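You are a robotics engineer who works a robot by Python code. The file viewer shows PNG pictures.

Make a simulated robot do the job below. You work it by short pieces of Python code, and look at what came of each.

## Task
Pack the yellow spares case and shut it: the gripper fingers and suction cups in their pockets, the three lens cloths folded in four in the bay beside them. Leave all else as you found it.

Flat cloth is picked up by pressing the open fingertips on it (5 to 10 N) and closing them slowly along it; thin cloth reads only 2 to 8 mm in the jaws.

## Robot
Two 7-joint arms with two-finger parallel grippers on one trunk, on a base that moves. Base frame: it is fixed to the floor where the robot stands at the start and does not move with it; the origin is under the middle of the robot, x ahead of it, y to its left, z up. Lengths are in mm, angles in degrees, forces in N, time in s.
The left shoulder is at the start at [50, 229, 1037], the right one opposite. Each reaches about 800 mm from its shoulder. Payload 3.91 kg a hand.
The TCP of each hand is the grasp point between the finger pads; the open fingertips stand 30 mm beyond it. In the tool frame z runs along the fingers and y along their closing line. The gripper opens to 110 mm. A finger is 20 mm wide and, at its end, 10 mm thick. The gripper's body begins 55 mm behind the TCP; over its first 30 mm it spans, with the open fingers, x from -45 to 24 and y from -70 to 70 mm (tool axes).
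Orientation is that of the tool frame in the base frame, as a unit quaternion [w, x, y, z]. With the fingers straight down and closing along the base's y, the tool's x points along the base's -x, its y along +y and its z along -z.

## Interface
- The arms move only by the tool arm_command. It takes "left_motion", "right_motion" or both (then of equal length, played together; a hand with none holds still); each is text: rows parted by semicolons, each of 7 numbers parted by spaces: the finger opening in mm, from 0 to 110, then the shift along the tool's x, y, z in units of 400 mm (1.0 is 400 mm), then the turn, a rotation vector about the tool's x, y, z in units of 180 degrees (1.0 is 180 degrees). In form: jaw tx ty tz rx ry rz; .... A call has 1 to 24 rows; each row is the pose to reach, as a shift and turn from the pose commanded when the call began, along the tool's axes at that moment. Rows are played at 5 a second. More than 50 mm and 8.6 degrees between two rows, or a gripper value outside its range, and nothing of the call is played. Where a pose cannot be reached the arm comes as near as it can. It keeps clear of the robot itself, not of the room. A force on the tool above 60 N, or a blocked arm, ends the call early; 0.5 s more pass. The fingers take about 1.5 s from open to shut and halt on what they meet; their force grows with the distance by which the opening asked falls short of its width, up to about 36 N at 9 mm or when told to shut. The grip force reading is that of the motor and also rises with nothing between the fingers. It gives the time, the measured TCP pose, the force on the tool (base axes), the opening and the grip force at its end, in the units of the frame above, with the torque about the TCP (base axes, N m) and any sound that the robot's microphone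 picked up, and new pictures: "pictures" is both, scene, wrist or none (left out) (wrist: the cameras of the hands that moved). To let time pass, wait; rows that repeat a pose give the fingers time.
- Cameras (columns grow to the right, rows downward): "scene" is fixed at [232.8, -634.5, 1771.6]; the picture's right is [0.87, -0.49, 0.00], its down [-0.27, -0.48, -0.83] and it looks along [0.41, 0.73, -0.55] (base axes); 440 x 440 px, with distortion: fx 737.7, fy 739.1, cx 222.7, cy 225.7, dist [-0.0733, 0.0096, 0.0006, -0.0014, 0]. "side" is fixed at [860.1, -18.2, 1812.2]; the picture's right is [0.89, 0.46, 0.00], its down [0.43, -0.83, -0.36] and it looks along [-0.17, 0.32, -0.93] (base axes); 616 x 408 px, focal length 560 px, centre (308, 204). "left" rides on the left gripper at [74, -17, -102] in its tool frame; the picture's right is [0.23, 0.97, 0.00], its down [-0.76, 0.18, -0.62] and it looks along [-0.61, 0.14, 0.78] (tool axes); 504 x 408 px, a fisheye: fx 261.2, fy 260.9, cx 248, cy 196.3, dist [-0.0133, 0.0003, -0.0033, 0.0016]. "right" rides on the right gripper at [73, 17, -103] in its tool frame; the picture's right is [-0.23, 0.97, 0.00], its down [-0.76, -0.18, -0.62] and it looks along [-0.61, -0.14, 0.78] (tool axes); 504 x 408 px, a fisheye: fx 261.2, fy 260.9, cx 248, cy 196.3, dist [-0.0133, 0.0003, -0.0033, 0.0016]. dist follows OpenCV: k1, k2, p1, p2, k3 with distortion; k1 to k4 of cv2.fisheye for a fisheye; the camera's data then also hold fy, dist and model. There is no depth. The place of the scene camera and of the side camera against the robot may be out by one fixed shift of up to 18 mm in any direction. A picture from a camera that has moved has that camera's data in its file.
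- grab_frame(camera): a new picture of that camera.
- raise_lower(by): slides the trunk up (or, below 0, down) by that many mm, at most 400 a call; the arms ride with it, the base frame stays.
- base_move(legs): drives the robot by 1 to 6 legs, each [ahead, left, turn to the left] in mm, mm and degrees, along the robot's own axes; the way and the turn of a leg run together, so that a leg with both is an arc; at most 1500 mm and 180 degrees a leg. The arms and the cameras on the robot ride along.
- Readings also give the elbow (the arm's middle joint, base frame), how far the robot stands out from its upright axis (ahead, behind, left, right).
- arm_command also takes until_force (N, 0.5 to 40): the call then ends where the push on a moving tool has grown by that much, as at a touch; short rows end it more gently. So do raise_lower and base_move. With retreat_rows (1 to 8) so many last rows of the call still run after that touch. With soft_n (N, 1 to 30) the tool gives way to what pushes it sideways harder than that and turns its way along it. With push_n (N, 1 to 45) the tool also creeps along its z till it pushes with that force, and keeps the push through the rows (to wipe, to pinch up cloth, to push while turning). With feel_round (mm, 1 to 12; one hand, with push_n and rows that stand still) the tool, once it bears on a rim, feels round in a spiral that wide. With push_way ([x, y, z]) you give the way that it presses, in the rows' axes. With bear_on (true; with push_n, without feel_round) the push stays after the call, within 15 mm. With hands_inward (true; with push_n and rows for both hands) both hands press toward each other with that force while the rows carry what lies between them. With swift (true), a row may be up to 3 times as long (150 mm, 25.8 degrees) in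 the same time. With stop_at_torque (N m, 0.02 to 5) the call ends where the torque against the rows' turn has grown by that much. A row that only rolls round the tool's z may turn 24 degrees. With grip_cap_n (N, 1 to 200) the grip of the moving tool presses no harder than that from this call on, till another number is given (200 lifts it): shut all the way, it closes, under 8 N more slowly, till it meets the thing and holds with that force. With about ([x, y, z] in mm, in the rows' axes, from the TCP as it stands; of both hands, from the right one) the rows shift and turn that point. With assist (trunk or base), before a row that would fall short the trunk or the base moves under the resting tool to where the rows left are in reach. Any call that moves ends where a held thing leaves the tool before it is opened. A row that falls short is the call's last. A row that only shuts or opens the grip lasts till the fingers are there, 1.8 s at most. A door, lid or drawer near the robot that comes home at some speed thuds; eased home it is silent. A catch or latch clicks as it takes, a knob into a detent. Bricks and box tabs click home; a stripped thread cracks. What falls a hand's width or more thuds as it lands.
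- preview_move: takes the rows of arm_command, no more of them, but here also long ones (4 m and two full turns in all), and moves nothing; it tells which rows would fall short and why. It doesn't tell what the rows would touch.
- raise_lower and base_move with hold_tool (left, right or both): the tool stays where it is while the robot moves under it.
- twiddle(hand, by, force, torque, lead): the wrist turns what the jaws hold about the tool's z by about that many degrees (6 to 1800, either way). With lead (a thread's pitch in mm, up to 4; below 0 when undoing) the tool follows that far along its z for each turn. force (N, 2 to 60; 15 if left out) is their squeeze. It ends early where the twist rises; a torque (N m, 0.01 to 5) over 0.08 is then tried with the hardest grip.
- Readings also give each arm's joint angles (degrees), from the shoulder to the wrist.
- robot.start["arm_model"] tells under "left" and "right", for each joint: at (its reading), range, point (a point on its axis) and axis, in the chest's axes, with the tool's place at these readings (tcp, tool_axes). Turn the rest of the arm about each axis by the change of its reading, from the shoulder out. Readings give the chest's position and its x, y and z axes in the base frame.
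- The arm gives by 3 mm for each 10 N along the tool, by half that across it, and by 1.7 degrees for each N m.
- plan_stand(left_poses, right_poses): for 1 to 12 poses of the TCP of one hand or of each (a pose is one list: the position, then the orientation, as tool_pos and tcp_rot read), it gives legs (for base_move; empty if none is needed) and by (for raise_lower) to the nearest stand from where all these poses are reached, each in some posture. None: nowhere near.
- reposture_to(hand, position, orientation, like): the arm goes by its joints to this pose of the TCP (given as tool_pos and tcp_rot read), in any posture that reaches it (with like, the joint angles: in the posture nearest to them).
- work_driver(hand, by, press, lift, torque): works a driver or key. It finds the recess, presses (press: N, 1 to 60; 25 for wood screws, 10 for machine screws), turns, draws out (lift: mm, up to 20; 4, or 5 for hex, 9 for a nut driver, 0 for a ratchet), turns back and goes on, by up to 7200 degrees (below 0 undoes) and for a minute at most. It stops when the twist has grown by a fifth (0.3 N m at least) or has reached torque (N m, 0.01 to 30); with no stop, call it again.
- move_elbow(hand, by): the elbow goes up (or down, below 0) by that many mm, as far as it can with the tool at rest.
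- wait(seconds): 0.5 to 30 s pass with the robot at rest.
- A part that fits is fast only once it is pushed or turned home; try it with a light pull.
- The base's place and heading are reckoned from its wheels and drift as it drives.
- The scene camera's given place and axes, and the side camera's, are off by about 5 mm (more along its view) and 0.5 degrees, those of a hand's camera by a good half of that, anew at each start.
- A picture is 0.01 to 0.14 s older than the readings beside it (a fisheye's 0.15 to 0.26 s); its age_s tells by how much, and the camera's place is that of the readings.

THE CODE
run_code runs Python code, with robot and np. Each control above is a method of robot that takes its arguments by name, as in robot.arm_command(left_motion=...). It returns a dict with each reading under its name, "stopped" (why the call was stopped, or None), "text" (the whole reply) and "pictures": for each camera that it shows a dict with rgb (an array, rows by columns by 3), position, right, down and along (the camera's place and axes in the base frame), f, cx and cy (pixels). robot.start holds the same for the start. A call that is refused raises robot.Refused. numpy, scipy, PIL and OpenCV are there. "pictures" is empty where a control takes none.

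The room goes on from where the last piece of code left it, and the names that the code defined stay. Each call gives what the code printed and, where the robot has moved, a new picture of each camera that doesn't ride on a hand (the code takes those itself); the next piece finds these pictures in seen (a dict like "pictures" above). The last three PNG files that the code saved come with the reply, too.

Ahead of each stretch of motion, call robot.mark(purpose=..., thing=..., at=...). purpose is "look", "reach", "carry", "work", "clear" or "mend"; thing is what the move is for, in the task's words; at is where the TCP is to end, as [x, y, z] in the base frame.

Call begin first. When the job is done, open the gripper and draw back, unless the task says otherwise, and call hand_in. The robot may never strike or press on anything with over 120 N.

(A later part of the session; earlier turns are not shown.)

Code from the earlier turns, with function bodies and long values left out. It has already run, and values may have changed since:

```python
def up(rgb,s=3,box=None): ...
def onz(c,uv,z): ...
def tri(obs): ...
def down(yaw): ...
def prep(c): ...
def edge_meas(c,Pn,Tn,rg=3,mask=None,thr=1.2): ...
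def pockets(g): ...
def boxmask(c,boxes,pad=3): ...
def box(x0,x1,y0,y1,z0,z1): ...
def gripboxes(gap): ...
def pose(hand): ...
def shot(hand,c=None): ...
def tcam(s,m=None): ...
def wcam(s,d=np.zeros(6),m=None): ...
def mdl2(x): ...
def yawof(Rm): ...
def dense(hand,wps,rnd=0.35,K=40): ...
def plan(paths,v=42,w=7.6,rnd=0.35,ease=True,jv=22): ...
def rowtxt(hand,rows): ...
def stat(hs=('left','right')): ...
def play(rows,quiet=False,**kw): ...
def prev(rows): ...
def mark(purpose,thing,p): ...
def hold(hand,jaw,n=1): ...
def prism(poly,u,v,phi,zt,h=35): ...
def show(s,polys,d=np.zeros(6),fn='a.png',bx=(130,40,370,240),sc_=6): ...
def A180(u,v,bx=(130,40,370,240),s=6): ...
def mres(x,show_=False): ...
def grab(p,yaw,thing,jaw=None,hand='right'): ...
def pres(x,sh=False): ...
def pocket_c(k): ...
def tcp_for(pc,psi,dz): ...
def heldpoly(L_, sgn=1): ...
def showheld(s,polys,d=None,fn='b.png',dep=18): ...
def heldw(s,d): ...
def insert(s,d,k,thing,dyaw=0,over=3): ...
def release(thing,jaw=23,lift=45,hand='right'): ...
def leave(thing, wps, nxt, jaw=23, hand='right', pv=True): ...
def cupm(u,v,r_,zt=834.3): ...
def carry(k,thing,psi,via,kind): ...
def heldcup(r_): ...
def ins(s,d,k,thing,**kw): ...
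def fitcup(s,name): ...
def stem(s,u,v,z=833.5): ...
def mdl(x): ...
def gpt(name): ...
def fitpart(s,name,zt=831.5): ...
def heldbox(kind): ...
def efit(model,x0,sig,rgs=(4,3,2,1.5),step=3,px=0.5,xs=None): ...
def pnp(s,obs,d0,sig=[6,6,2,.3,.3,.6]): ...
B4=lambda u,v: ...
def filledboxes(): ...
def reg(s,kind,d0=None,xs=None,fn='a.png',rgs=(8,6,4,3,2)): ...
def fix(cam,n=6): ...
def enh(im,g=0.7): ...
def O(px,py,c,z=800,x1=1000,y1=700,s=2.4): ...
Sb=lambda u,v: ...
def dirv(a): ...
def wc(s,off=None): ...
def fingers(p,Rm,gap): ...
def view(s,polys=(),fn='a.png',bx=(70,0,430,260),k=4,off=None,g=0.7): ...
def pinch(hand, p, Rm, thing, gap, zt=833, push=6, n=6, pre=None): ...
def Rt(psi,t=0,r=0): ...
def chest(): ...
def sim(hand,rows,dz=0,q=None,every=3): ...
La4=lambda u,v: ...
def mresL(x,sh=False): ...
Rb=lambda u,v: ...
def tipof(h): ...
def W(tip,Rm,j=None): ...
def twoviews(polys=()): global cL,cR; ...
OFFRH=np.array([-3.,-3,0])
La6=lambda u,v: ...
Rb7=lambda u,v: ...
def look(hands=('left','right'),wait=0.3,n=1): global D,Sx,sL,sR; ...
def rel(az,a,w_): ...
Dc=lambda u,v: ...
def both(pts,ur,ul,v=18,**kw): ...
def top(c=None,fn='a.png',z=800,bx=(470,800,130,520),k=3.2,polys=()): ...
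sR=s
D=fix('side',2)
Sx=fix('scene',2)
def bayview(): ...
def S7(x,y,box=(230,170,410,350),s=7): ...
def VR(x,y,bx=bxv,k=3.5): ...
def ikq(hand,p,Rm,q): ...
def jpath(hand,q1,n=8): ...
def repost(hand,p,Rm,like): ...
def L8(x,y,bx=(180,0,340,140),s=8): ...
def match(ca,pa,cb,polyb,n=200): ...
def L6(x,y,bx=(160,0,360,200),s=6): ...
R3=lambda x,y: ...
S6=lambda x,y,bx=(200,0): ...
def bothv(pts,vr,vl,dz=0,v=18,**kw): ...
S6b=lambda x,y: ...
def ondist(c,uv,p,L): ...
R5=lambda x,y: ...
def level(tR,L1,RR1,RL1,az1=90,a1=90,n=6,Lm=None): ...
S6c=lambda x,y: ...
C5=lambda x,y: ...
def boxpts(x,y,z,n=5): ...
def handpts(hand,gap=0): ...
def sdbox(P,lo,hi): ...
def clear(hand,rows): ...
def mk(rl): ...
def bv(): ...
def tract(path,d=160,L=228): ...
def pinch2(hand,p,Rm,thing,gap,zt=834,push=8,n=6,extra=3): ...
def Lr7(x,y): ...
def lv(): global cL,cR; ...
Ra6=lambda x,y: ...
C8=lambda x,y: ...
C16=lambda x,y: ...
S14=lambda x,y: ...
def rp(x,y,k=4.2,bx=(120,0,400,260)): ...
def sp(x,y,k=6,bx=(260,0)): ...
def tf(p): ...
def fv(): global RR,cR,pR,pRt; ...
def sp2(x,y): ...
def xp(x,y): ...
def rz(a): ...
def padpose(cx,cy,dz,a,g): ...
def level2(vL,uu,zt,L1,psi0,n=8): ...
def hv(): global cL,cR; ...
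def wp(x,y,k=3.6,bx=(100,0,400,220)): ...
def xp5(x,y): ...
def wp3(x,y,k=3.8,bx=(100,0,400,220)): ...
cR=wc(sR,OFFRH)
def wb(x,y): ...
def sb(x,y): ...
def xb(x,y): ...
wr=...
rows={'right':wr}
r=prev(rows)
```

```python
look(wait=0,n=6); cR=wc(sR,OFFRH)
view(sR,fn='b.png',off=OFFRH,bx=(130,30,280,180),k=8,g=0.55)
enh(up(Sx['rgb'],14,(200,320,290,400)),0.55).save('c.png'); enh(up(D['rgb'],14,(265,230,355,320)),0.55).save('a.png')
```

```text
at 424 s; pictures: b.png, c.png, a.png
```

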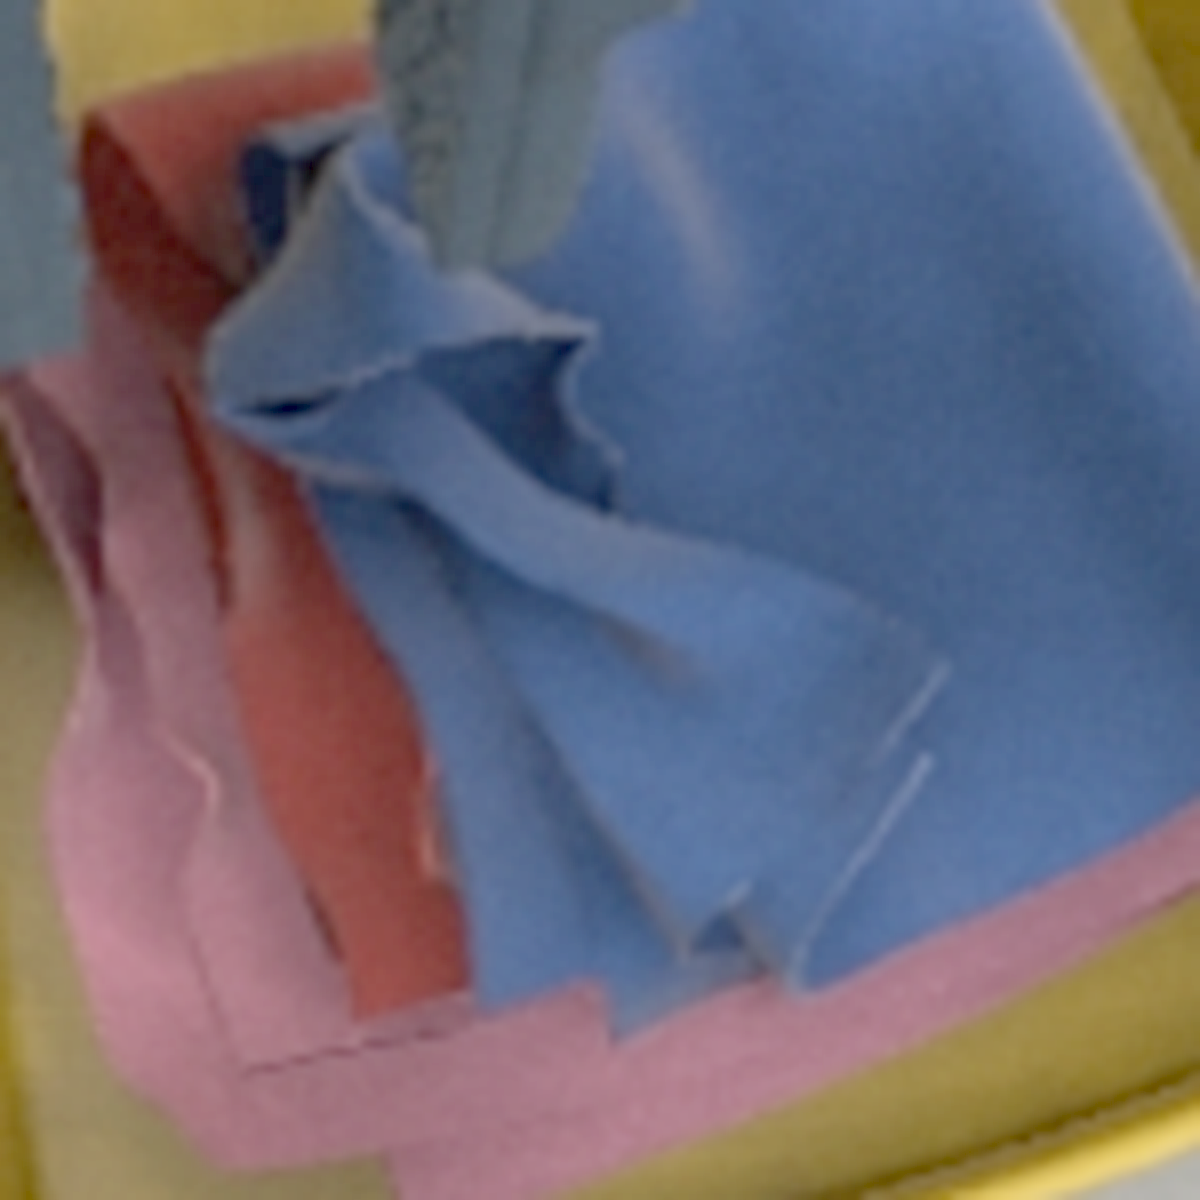

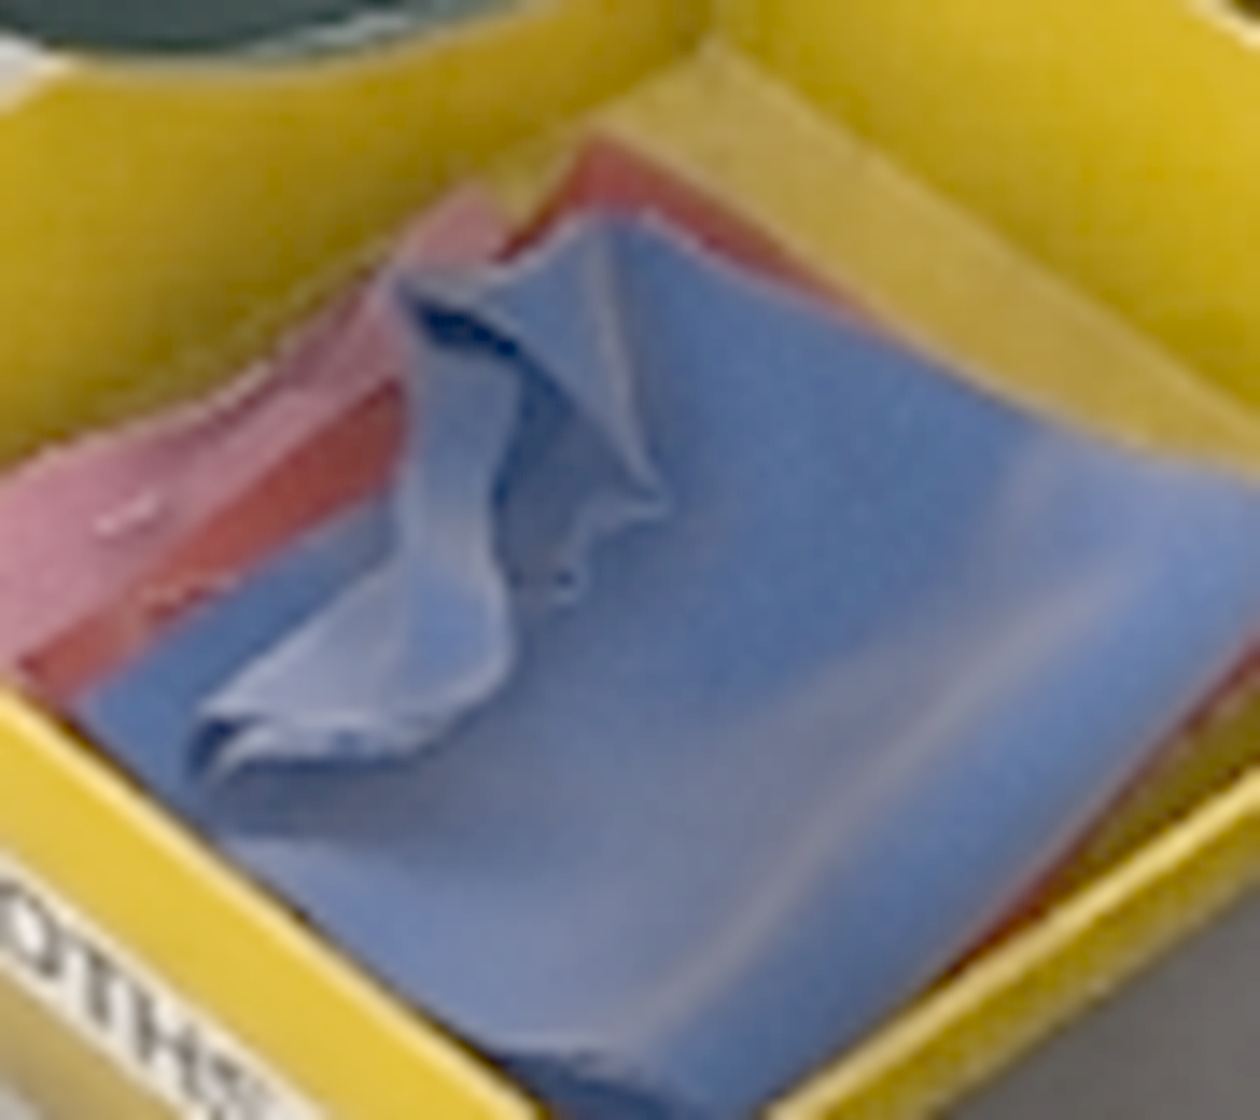

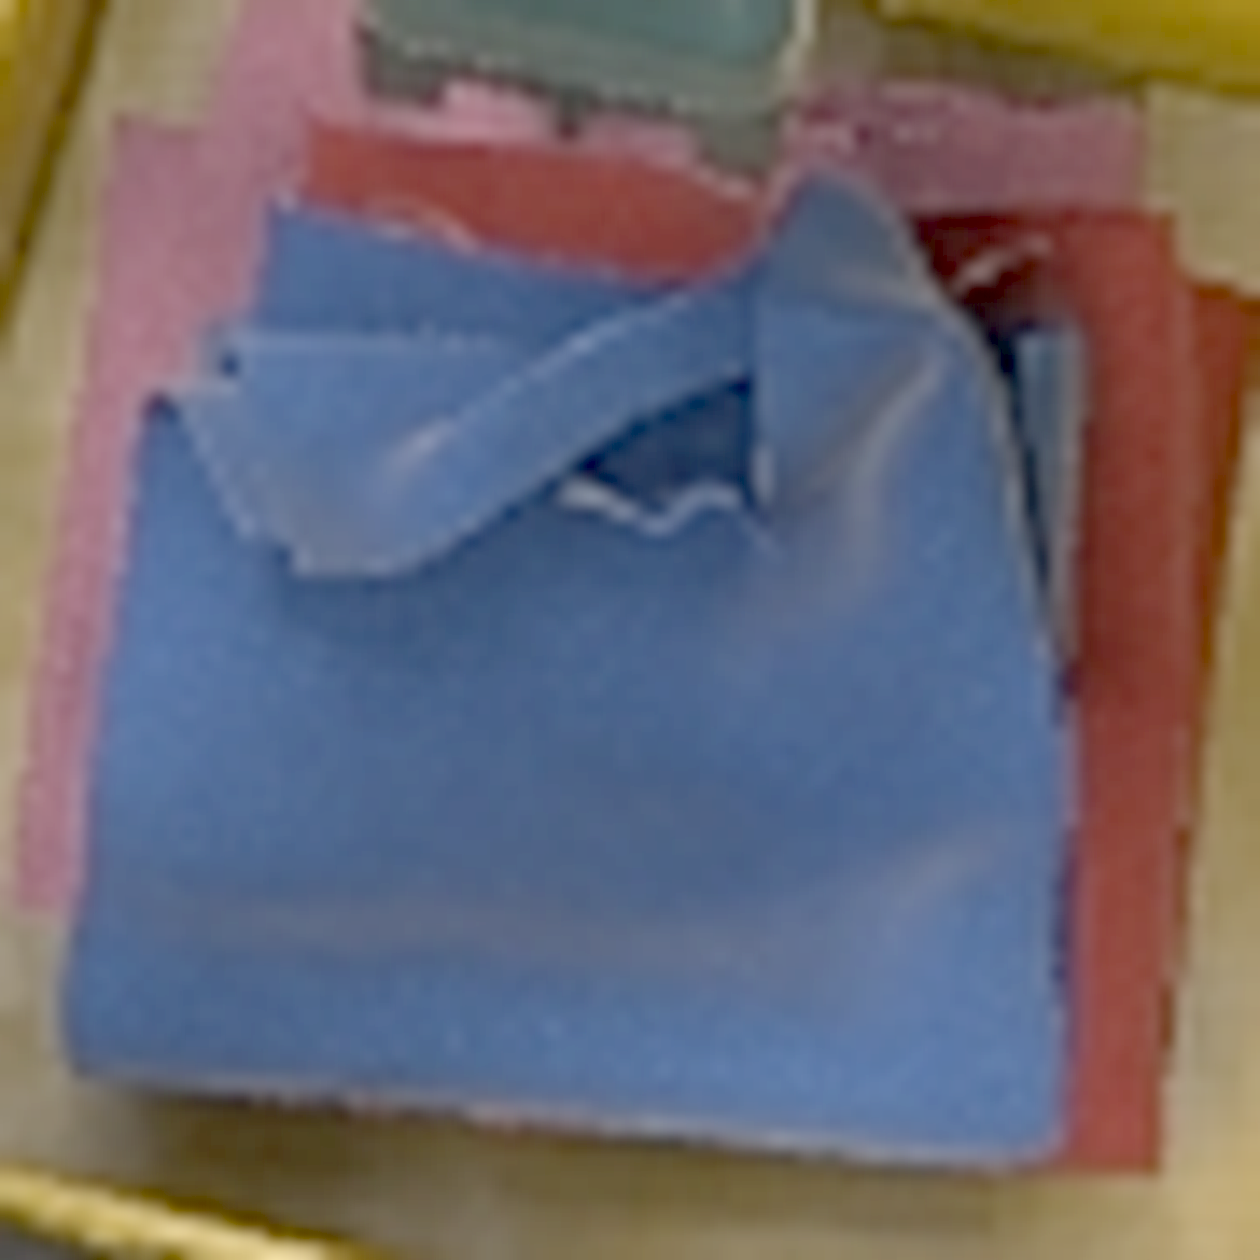

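```python
def w8(x,y): return (280-x/8-0.5,180-y/8-0.5)
def s14(x,y): return (265+x/14-0.5,230+y/14-0.5)
def x14(x,y): return (200+x/14-0.5,320+y/14-0.5)
pts={'peak':((205,385),(820,178),(398,282)),'tubeA':((595,325),(765,535),(668,508)),'tubeB':((620,460),(655,528),(572,597)),
'tubeC':((350,140),(960,320),(610,220)),'c1':((948,665),(400,570),(505,690)),'c2':((930,760),(300,570),(430,752)),'hinge1':((685,955),(215,335),(195,715)),'hinge2':((795,990),(150,397),(205,805))}
for k,(a,b,c_) in pts.items():
    o=[(cR,w8(*a)),(D,s14(*b)),(Sx,x14(*c_))]
    X,e=tri(o); X2,e2=tri(o[1:]); X3,e3=tri(o[:2]); print(k,X.round(),e,X2.round(),X3.round())
print('fold +u',tri([(D,s14(1050,1150)),(cR,wb(945,290))]),'fold -u',tri([(D,s14(70,1060)),(cR,wb(1100,575))]))
```

```text
peak [784.  88. 841.] [[-1.3, -1.1], [0.7, -0.2], [-0.1, -0.2]] [783.  87. 841.] [784.  88. 842.]
tubeA [788.  41. 830.] [[-0.1, -0.3], [0.3, 0.7], [-0.6, -0.3]] [788.  41. 830.] [788.  42. 832.]
tubeB [773.  41. 823.] [[-0.0, -0.3], [0.0, -0.0], [0.2, -0.1]] [773.  42. 823.] [773.  41. 823.]
tubeC [806.  69. 852.] [[0.5, -1.3], [-0.1, 0.6], [0.2, -0.7]] [806.  70. 850.] [806.  69. 855.]
c1 [739.  20. 843.] [[4.0, 5.3], [-3.0, 0.7], [-0.5, 0.2]] [744.  24. 838.] [739.  20. 843.]
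c2 [729.  21. 837.] [[1.1, 3.6], [-1.4, -0.7], [-0.1, 0.7]] [731.  22. 837.] [728.  21. 833.]
hinge1 [713.  51. 834.] [[-1.8, 1.4], [0.6, -0.6], [-0.8, 0.6]] [713.  48. 837.] [712.  51. 828.]
hinge2 [706.  40. 830.] [[-0.7, 1.1], [0.2, -0.2], [-0.5, 0.3]] [706.  39. 832.] [705.  41. 828.]
fold +u (array([841.99796105, -26.0334624 , 834.597403  ]), [[0.4, -0.2], [-0.6, -0.4]]) fold -u (array([718.06368513, -44.55098799, 822.79086045]), [[-0.2, 0.0], [0.2, 0.3]])
at 424 s; pictures: none, as the robot has not moved
```

```python
Rk=down(-46)
app=plan({'right':[W([763,50,895],down(-25),8),W([763,27,860],Rk,0),W([764,28,826],Rk,0)]},v=30)['right']
stk=mk([([u+3,v+3,z],Rk) for u,v,z in [(766,29.5,824),(774,36.5,825),(783,44,829),(792,52,835),(802,61,840),(813,71,842),(824,81,842),(831,87,845),(833,89,862),(825,85,892)]])
rows={'right':app+stk}
clear('right',rows['right']); r=prev(rows); assert 'every row' in r['text']
mark('mend','blue lens cloth, uncurl its corner',stk[-3][0])
play(rows)
bv()
```

```text
right clearance {'lid': (-8, 16), 'left': (14, 17), 'front': (48, 9), 'back': (25, 17), 'parts': (46, 8), 'wall': (71, 17)}
preview 19 rows: every row is in reach
  >> ["right joints allow a turn about the tool's z of: [270.0, -80.0]"]
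right [828.4  88.2 921.3] yaw -45.9 tilt 0.1 F [-0.2  0.3 -0.6] gap 0.0 grip 27.9 q [100, 36, -116, 81, -78, 72, -92] elb [ 602.  -89. 1198.]
at 428 s; pictures: scene, side, b.png, c.png, a.png
```

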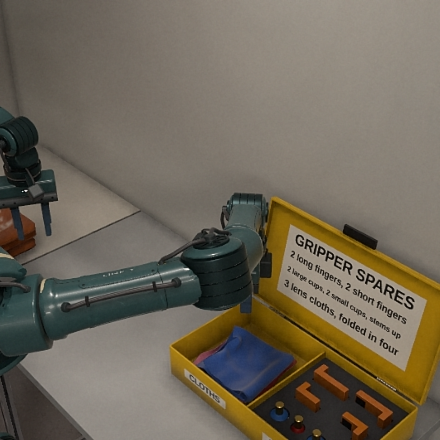

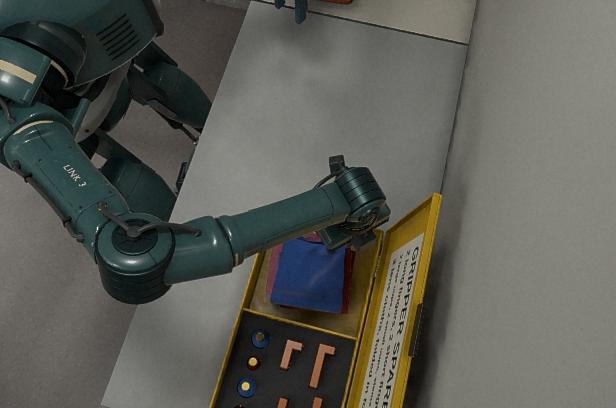

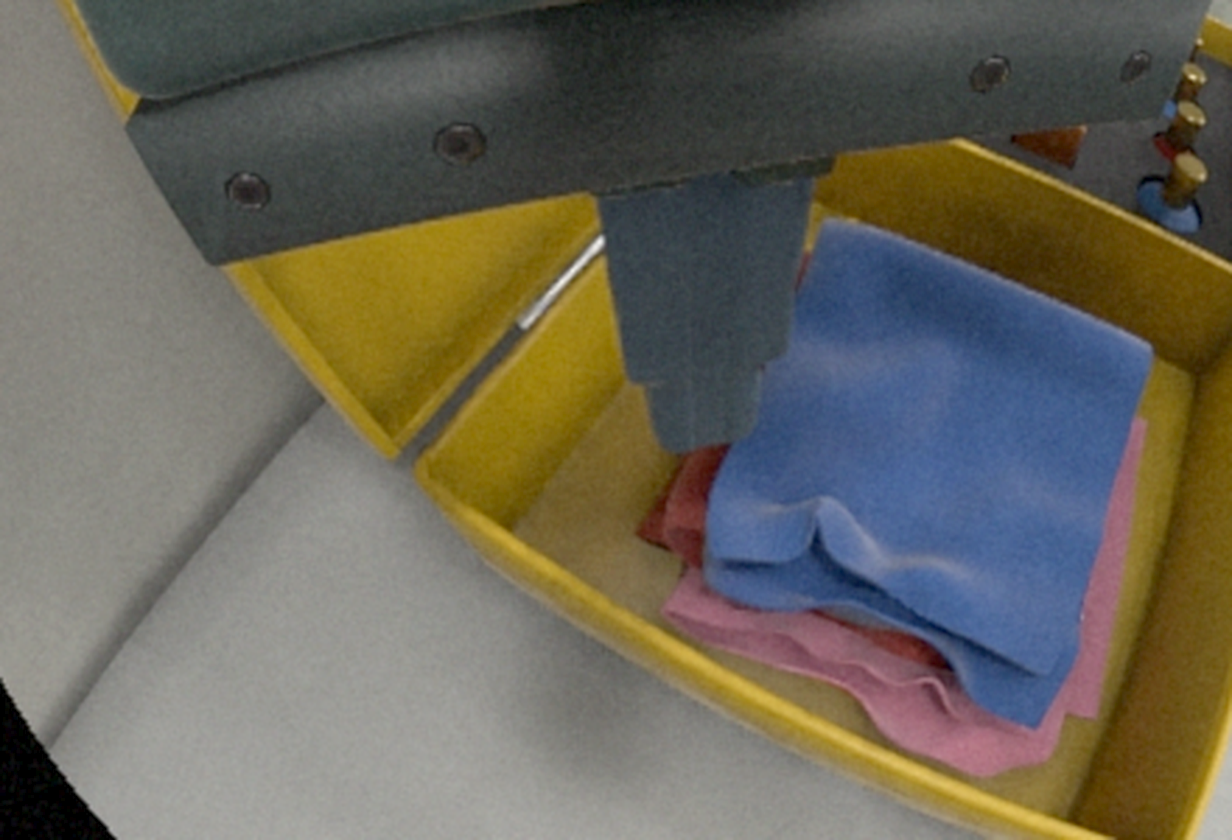

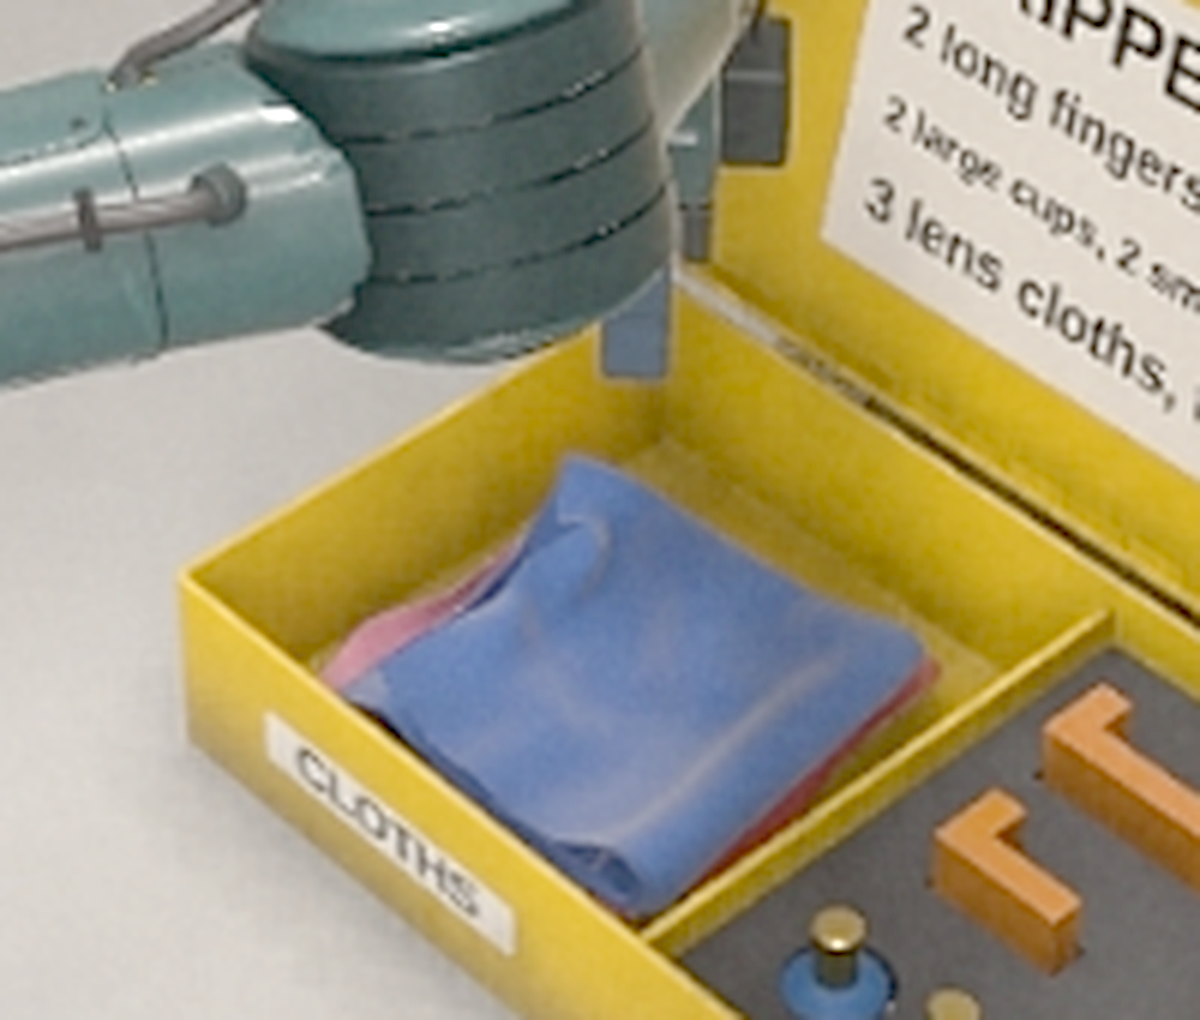

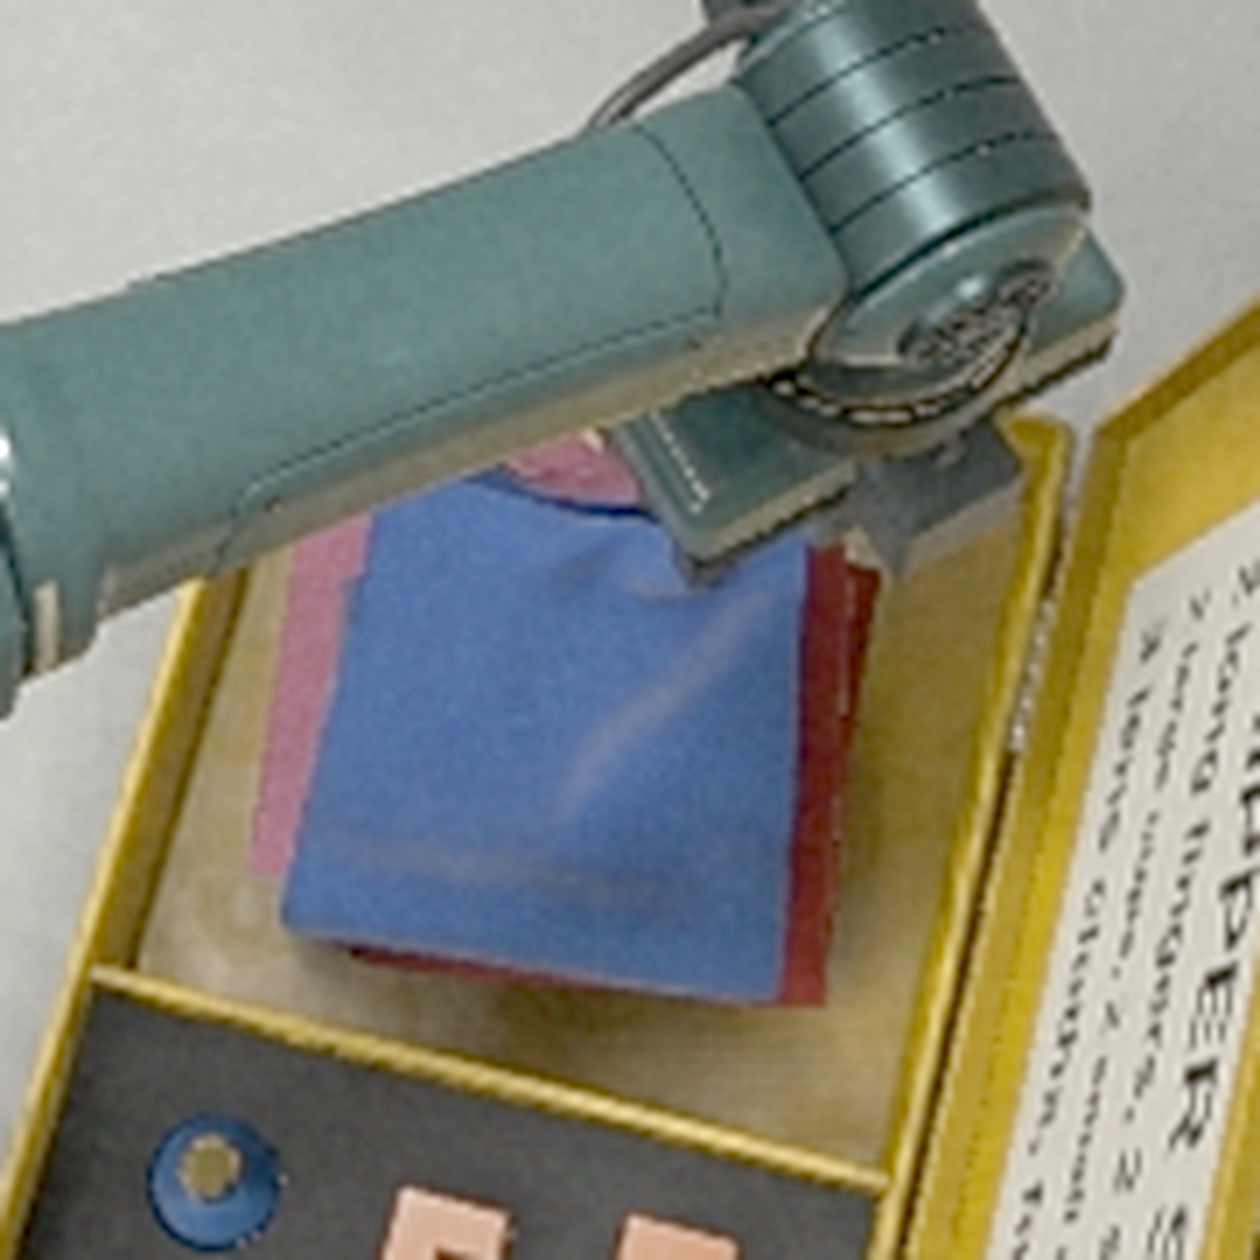

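```python
look(wait=0,n=8); cR=wc(sR,OFFRH)
print('tube corner',tri([(cR,wb(708,560)),(Sx,xb(575,455))]))
print('hump',tri([(cR,wb(822,498)),(Sx,xb(590,515))]))
for p in [(1035,727),(1050,673),(1152,350),(828,218)]: print(onz(cR,wb(*p),824).round())
enh(up(Sx['rgb'],14,(320,205,400,275)),0.5).save('a.png'); enh(up(D['rgb'],11,(385,280,455,385)),0.5).save('b.png'); enh(up(Sx['rgb'],4,(160,180,440,440)),0.6).save('c.png')
```

```text
tube corner (array([814.14235731, 100.74175314, 848.9631951 ]), [[0.9, 1.6], [-0.6, 0.2]])
hump (array([796.74273821,  74.17671479, 852.21718193]), [[0.2, 0.4], [-0.2, 0.1]])
[713.  97. 824.]
[715.  81. 824.]
[711. -47. 824.]
[845. -40. 824.]
at 428 s; pictures: a.png, b.png, c.png
```

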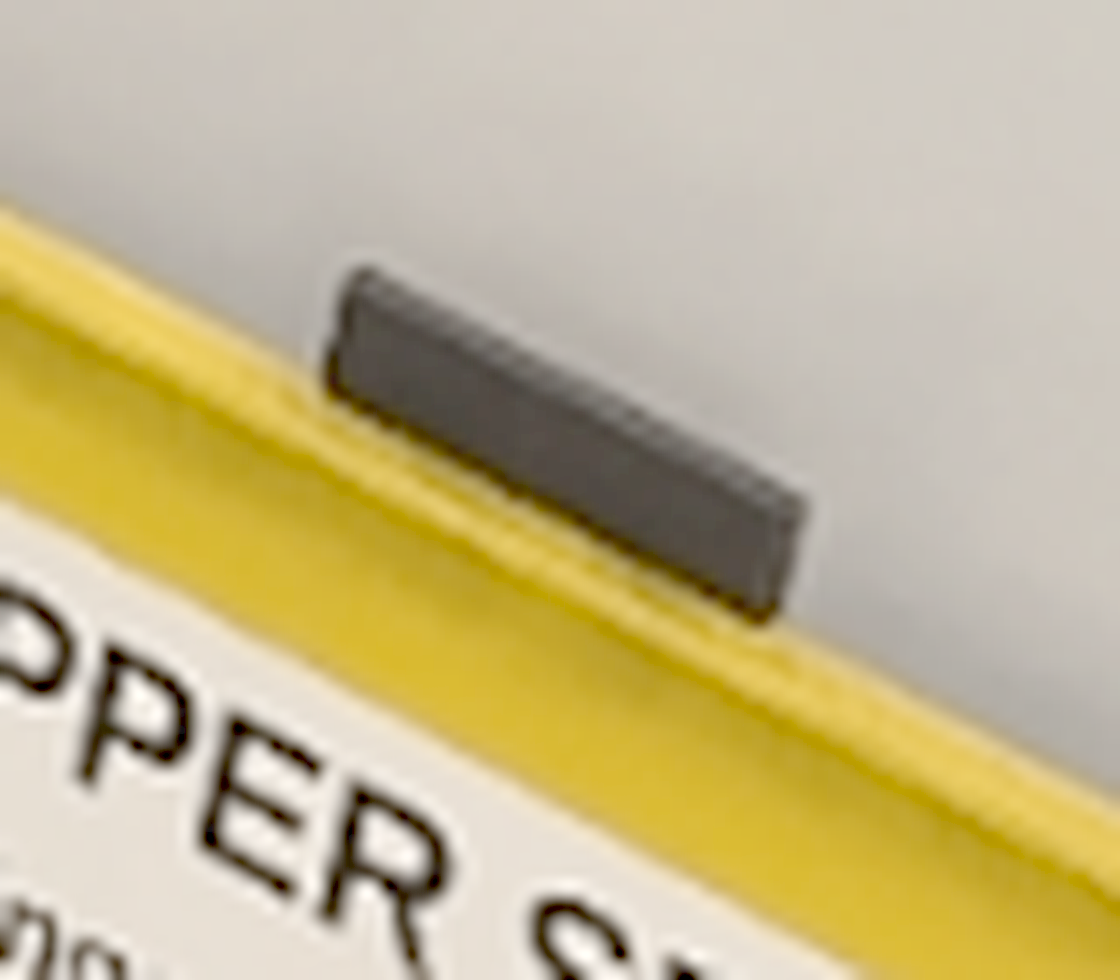

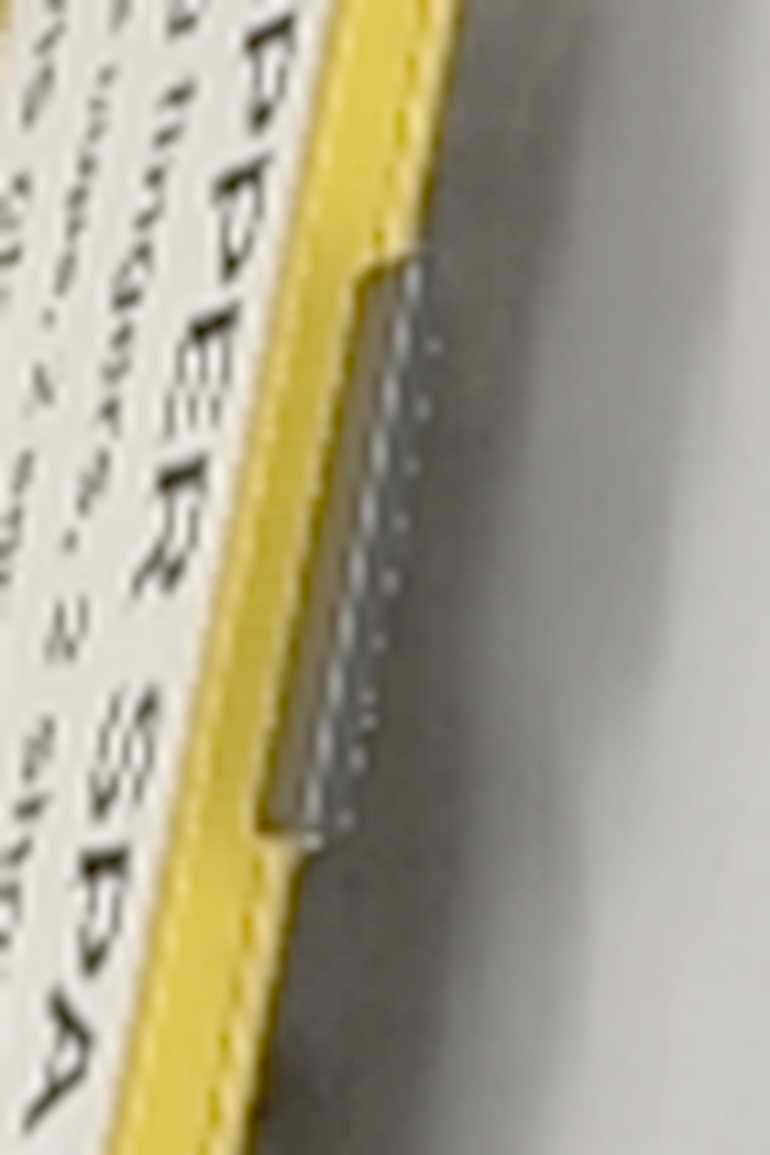

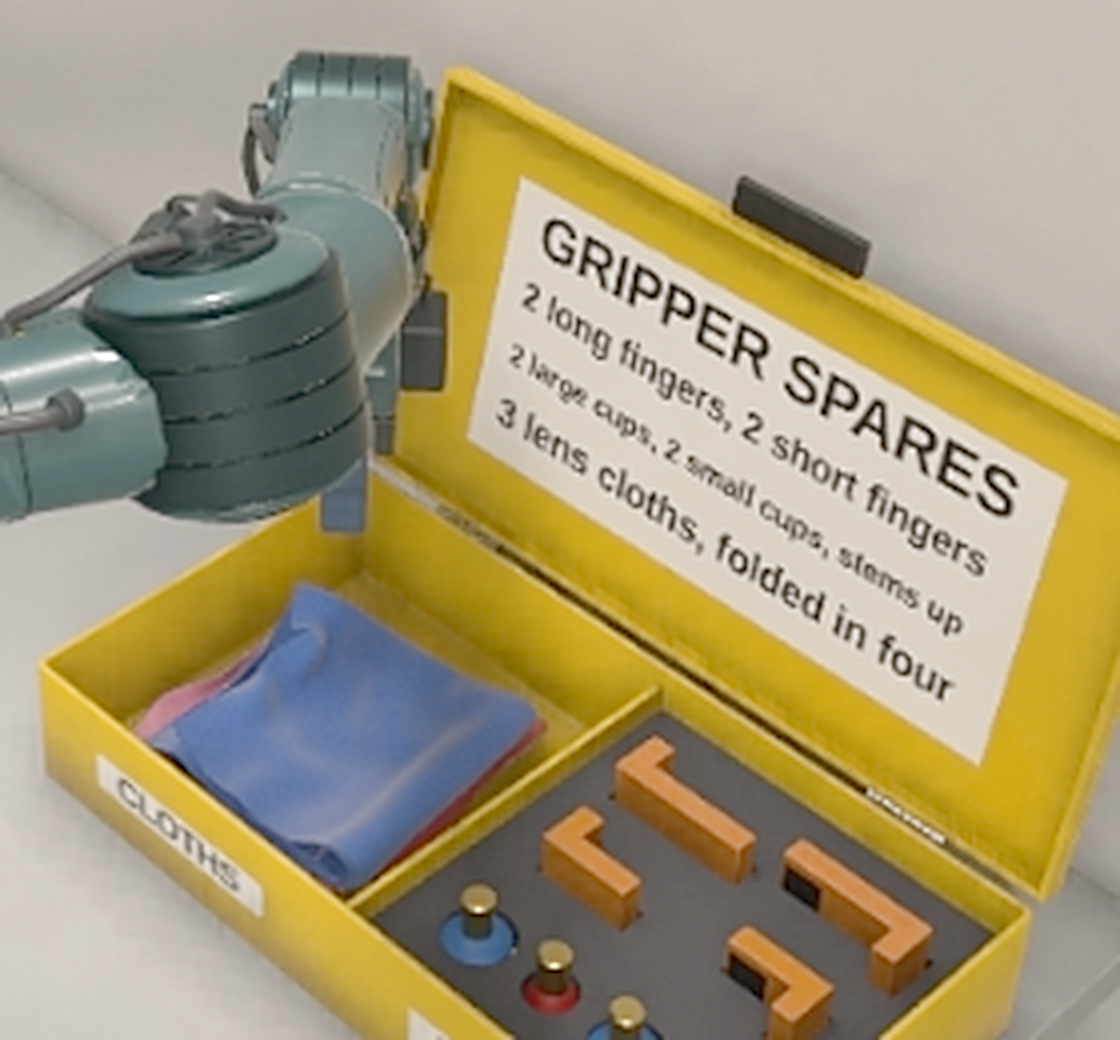

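```python
def xa(x,y): return (320+x/14-0.5,205+y/14-0.5)
def sa(x,y): return (385+x/11-0.5,280+y/11-0.5)
T={}
for k,a,b in [('base+v',(325,385),(358,275)),('base-v',(765,622),(260,830)),('topf+v',(345,295),(415,260)),('topf-v',(790,528),(312,845)),('topb+v',(368,265),(450,262)),('topb-v',(808,498),(345,835))]:
    X,e=tri([(Sx,xa(*a)),(D,sa(*b))]); T[k]=X; print(k,X.round(1),e)
inn=[sa(330,0),sa(105,1155)]; out=[sa(462,0),sa(245,1155)]
for p in [(100,335),(900,725)]: print('edge inner',match(Sx,xa(*p),D,inn))
for p in [(100,255),(950,715)]: print('edge outer',match(Sx,xa(*p),D,out))
view(sR,fn='a.png',off=OFFRH,bx=(250,60,450,260),k=5.5,g=0.55)
enh(up(D['rgb'],9,(345,180,455,300)),0.5).save('b.png')
enh(up(Sx['rgb'],14,(235,270,315,340)),0.5).save('c.png')
```

```text
base+v [ 936.8  -37.1 1074.2] [[-0.2, -0.0], [0.1, 0.2]]
base-v [ 937.8 -103.9 1072.8] [[-0.2, -0.0], [0.1, 0.3]]
topf+v [ 941.5  -35.8 1084.5] [[0.0, 0.0], [-0.0, -0.0]]
topf-v [ 941.6 -104.7 1084.7] [[0.6, 0.1], [-0.3, -0.7]]
topb+v [ 945.2  -35.8 1087.3] [[-0.1, -0.0], [0.0, 0.1]]
topb-v [ 945.1 -103.5 1086.9] [[0.2, 0.0], [-0.1, -0.2]]
edge inner (array([ 927.,  -10., 1072.]), np.float64(0.0), np.float64(0.04))
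edge inner (array([ 927., -132., 1078.]), np.float64(0.2), np.float64(0.9))
edge outer (array([ 943.,    2., 1072.]), np.float64(2.1), np.float64(0.0))
edge outer (array([ 943., -128., 1069.]), np.float64(0.2), np.float64(0.91))
at 428 s; pictures: a.png, b.png, c.png
```

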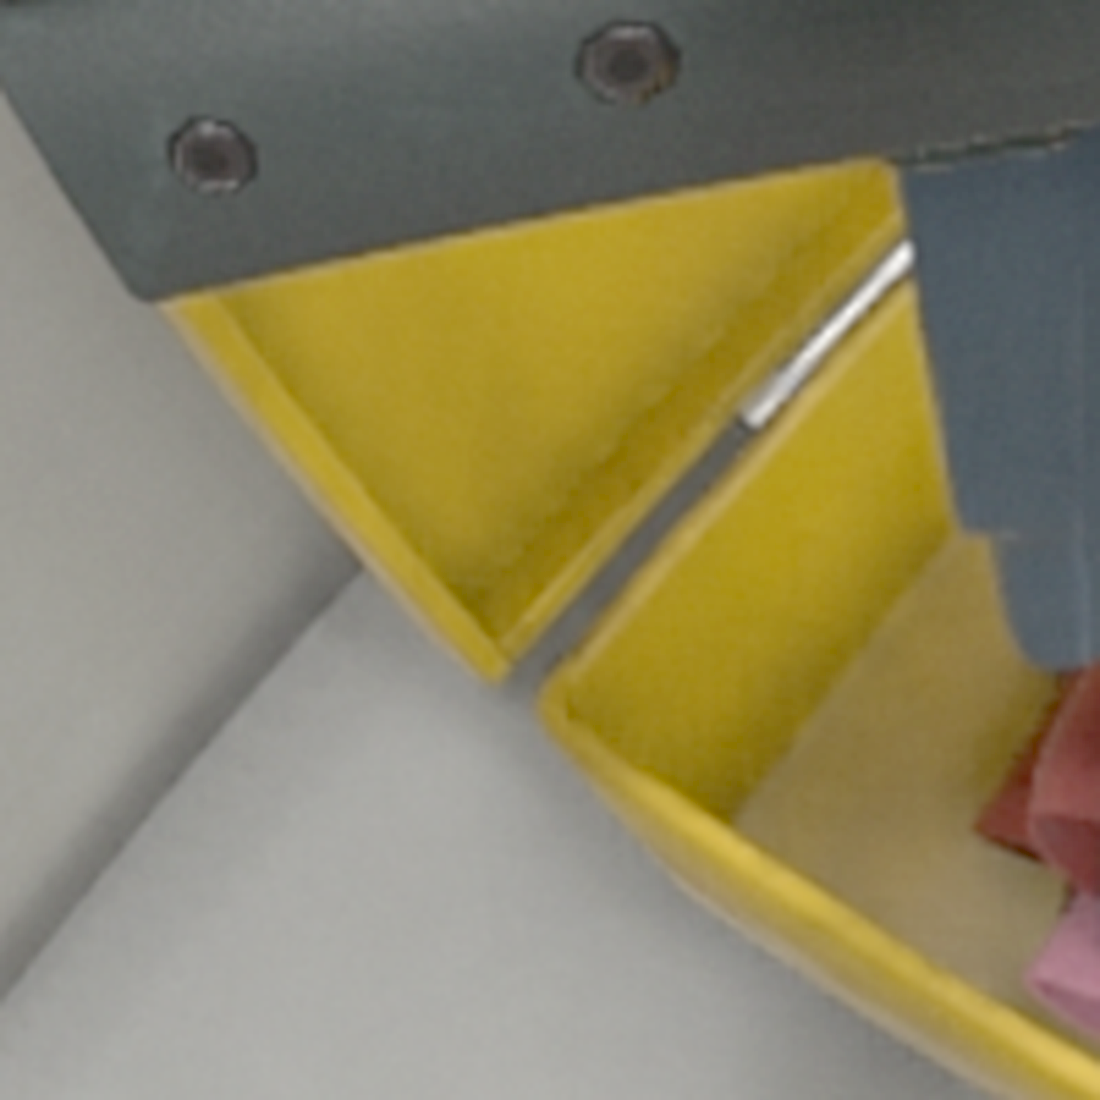

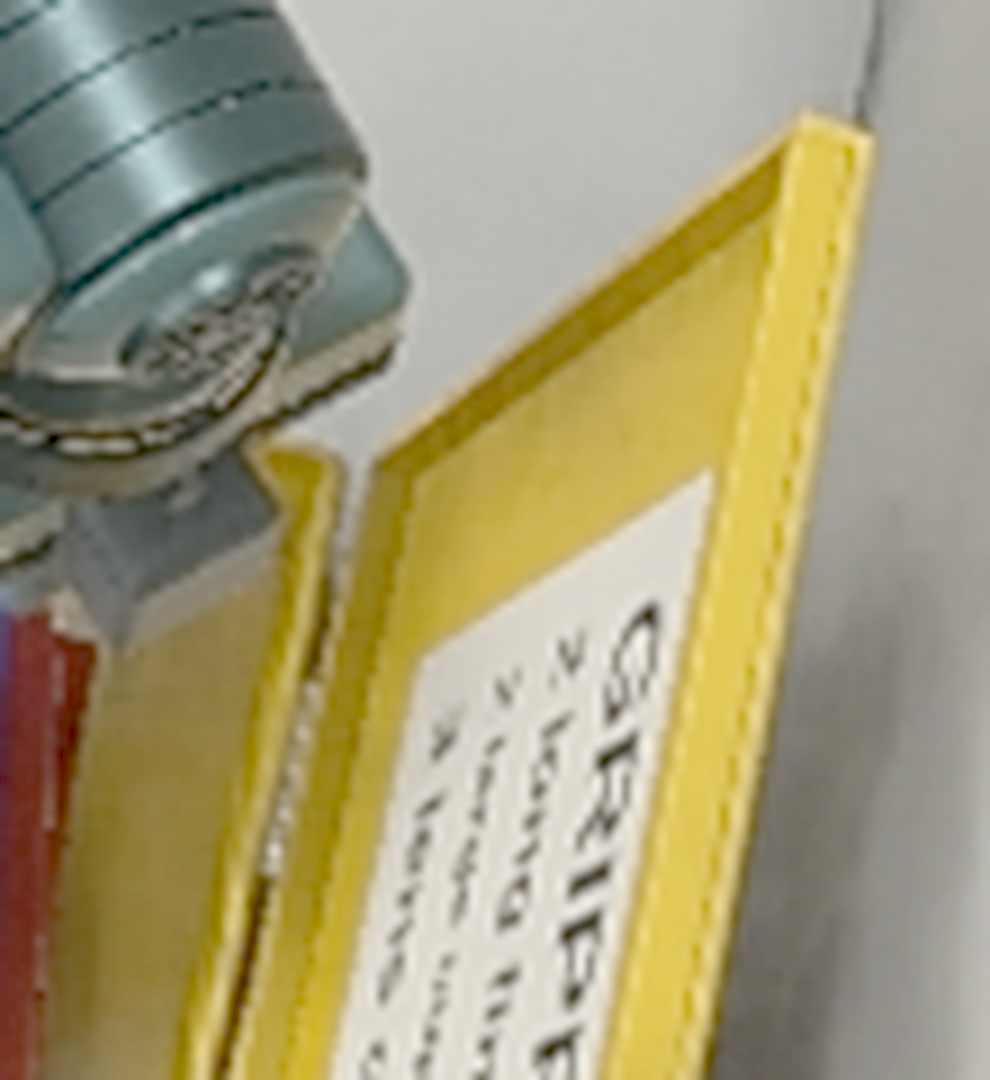

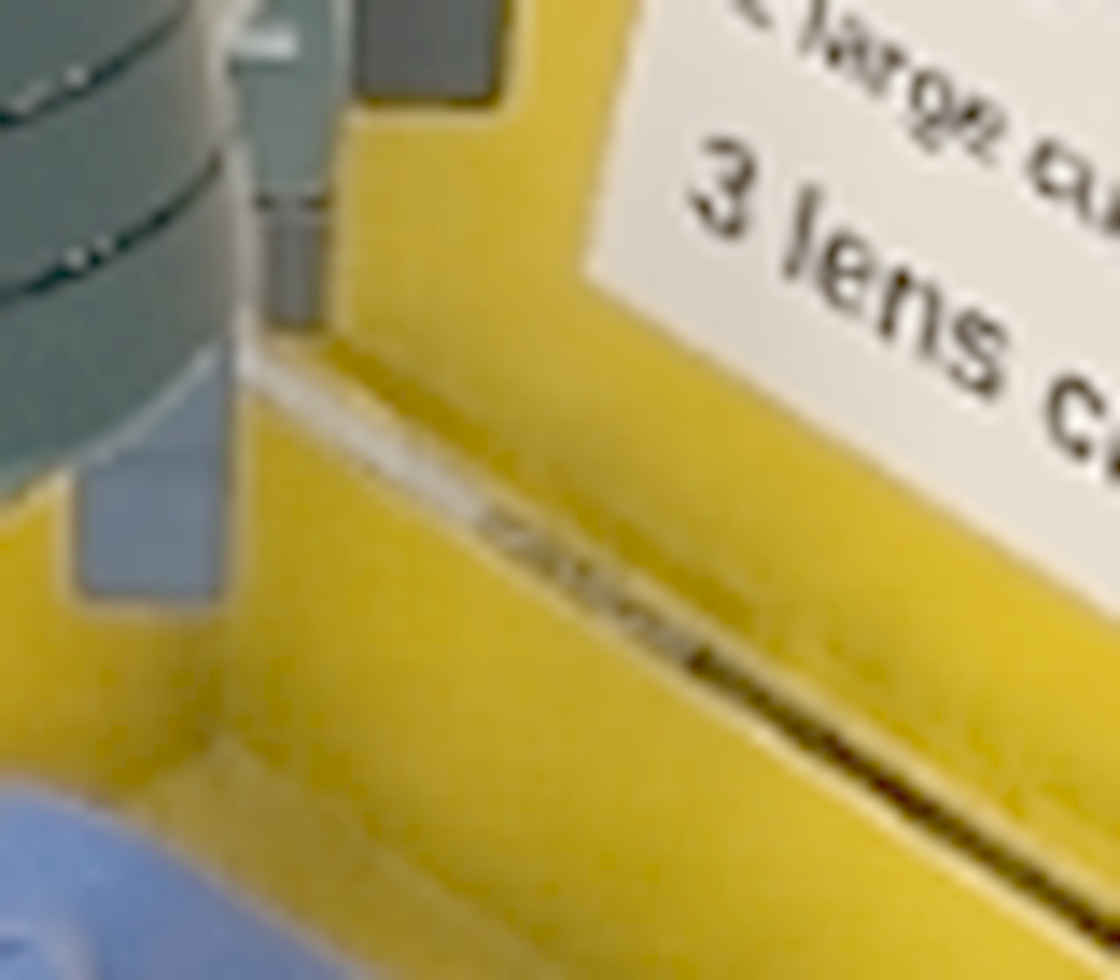

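```python
HG=np.array([884.5,867.]); RW=208.; VT=-70.; TO=np.array([3,3,0.])
def lidpt(al,r,n):
    a=np.radians(al); return HG+(RW+r)*np.array([-np.cos(a),np.sin(a)])+n*np.array([np.sin(a),np.cos(a)])
def lidpose(al,th,g,r,n,psi=-90):
    q=lidpt(al,r,n); return W(np.array([q[0],VT,q[1]])+TO,Rt(psi,0,-th),g)
def thof(al): return np.interp(al,[0,102],[47,33])
Rs=Rt(-90,0,-33); ins=np.array([945,VT,1066.])+TO; preI=ins-52*Rs[:,2]
app=[W([800,72,965],Rt(-52,0,-4),8),W([810,20,1075],Rt(-72,0,-18),24),W([872,-45,1128],Rt(-88,0,-31),34),W(preI,Rs,34)]
rowsA=plan({'right':app},v=42)
clear('right',rowsA['right'])
arc=[W(ins,Rs,34)]+[lidpose(al,thof(al),26,-6,9) for al in range(96,-1,-6)]
q=sim('right',rowsA['right']); print(); sim('right',arc,q=q,every=2)
r=prev({'right':rowsA['right'][::2]+arc[::2]+arc[-1:]})
```

```text
right clearance {'lid': (19, 0), 'left': (48, 0), 'front': (124, 0), 'back': (58, 0), 'parts': (135, 0), 'wall': (36, 10)}
   [821.  84. 939.] 0 [103, 38, -115, 84, -78, 73, -90] elb [ 592.  -99. 1207.]
   [ 799.   50. 1037.] 0 [115, 51, -112, 96, -77, 77, -78] elb [ 536. -150. 1240.]
   [ 818.   -2. 1118.] 0 [123, 58, -110, 96, -81, 77, -67] elb [ 497. -175. 1252.]
   [ 887.  -59. 1141.] 0 [121, 56, -110, 82, -87, 69, -65] elb [ 509. -167. 1252.]
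   [ 903.  -67. 1135.] 0 [119, 54, -110, 78, -87, 67, -66] elb [ 518. -161. 1250.]

   [ 932.  -67. 1091.] 0 [113, 50, -111, 72, -87, 61, -68] elb [ 539. -149. 1235.]
   [ 879.  -67. 1094.] 0 [118, 61, -112, 89, -93, 62, -60] elb [ 495. -183. 1231.]
   [ 837.  -67. 1091.] 0 [121, 69, -112, 101, -98, 63, -55] elb [ 458. -204. 1218.]
   [ 795.  -67. 1079.] 0 [122, 77, -113, 112, -103, 64, -51] elb [ 421. -220. 1199.]
   [ 757.  -67. 1059.] 0 [122, 85, -114, 122, -109, 64, -49] elb [ 385. -229. 1175.]
   [ 724.  -67. 1031.] 0 [120, 93, -116, 130, -115, 62, -47] elb [ 348. -233. 1152.]
   [697. -67. 998.] 0 [117, 100, -119, 135, -124, 58, -45] elb [ 315. -231. 1134.]
   [677. -67. 959.] 0 [113, 104, -126, 138, -135, 51, -42] elb [ 291. -226. 1124.]
   [666. -67. 918.] 0 [112, 106, -136, 137, -150, 44, -34] elb [ 282. -224. 1119.]
   [664. -67. 896.] 0 [113, 105, -142, 135, -158, 41, -29] elb [ 285. -225. 1117.]
preview 16 rows: every row is in reach
at 428 s; pictures: scene, side
```

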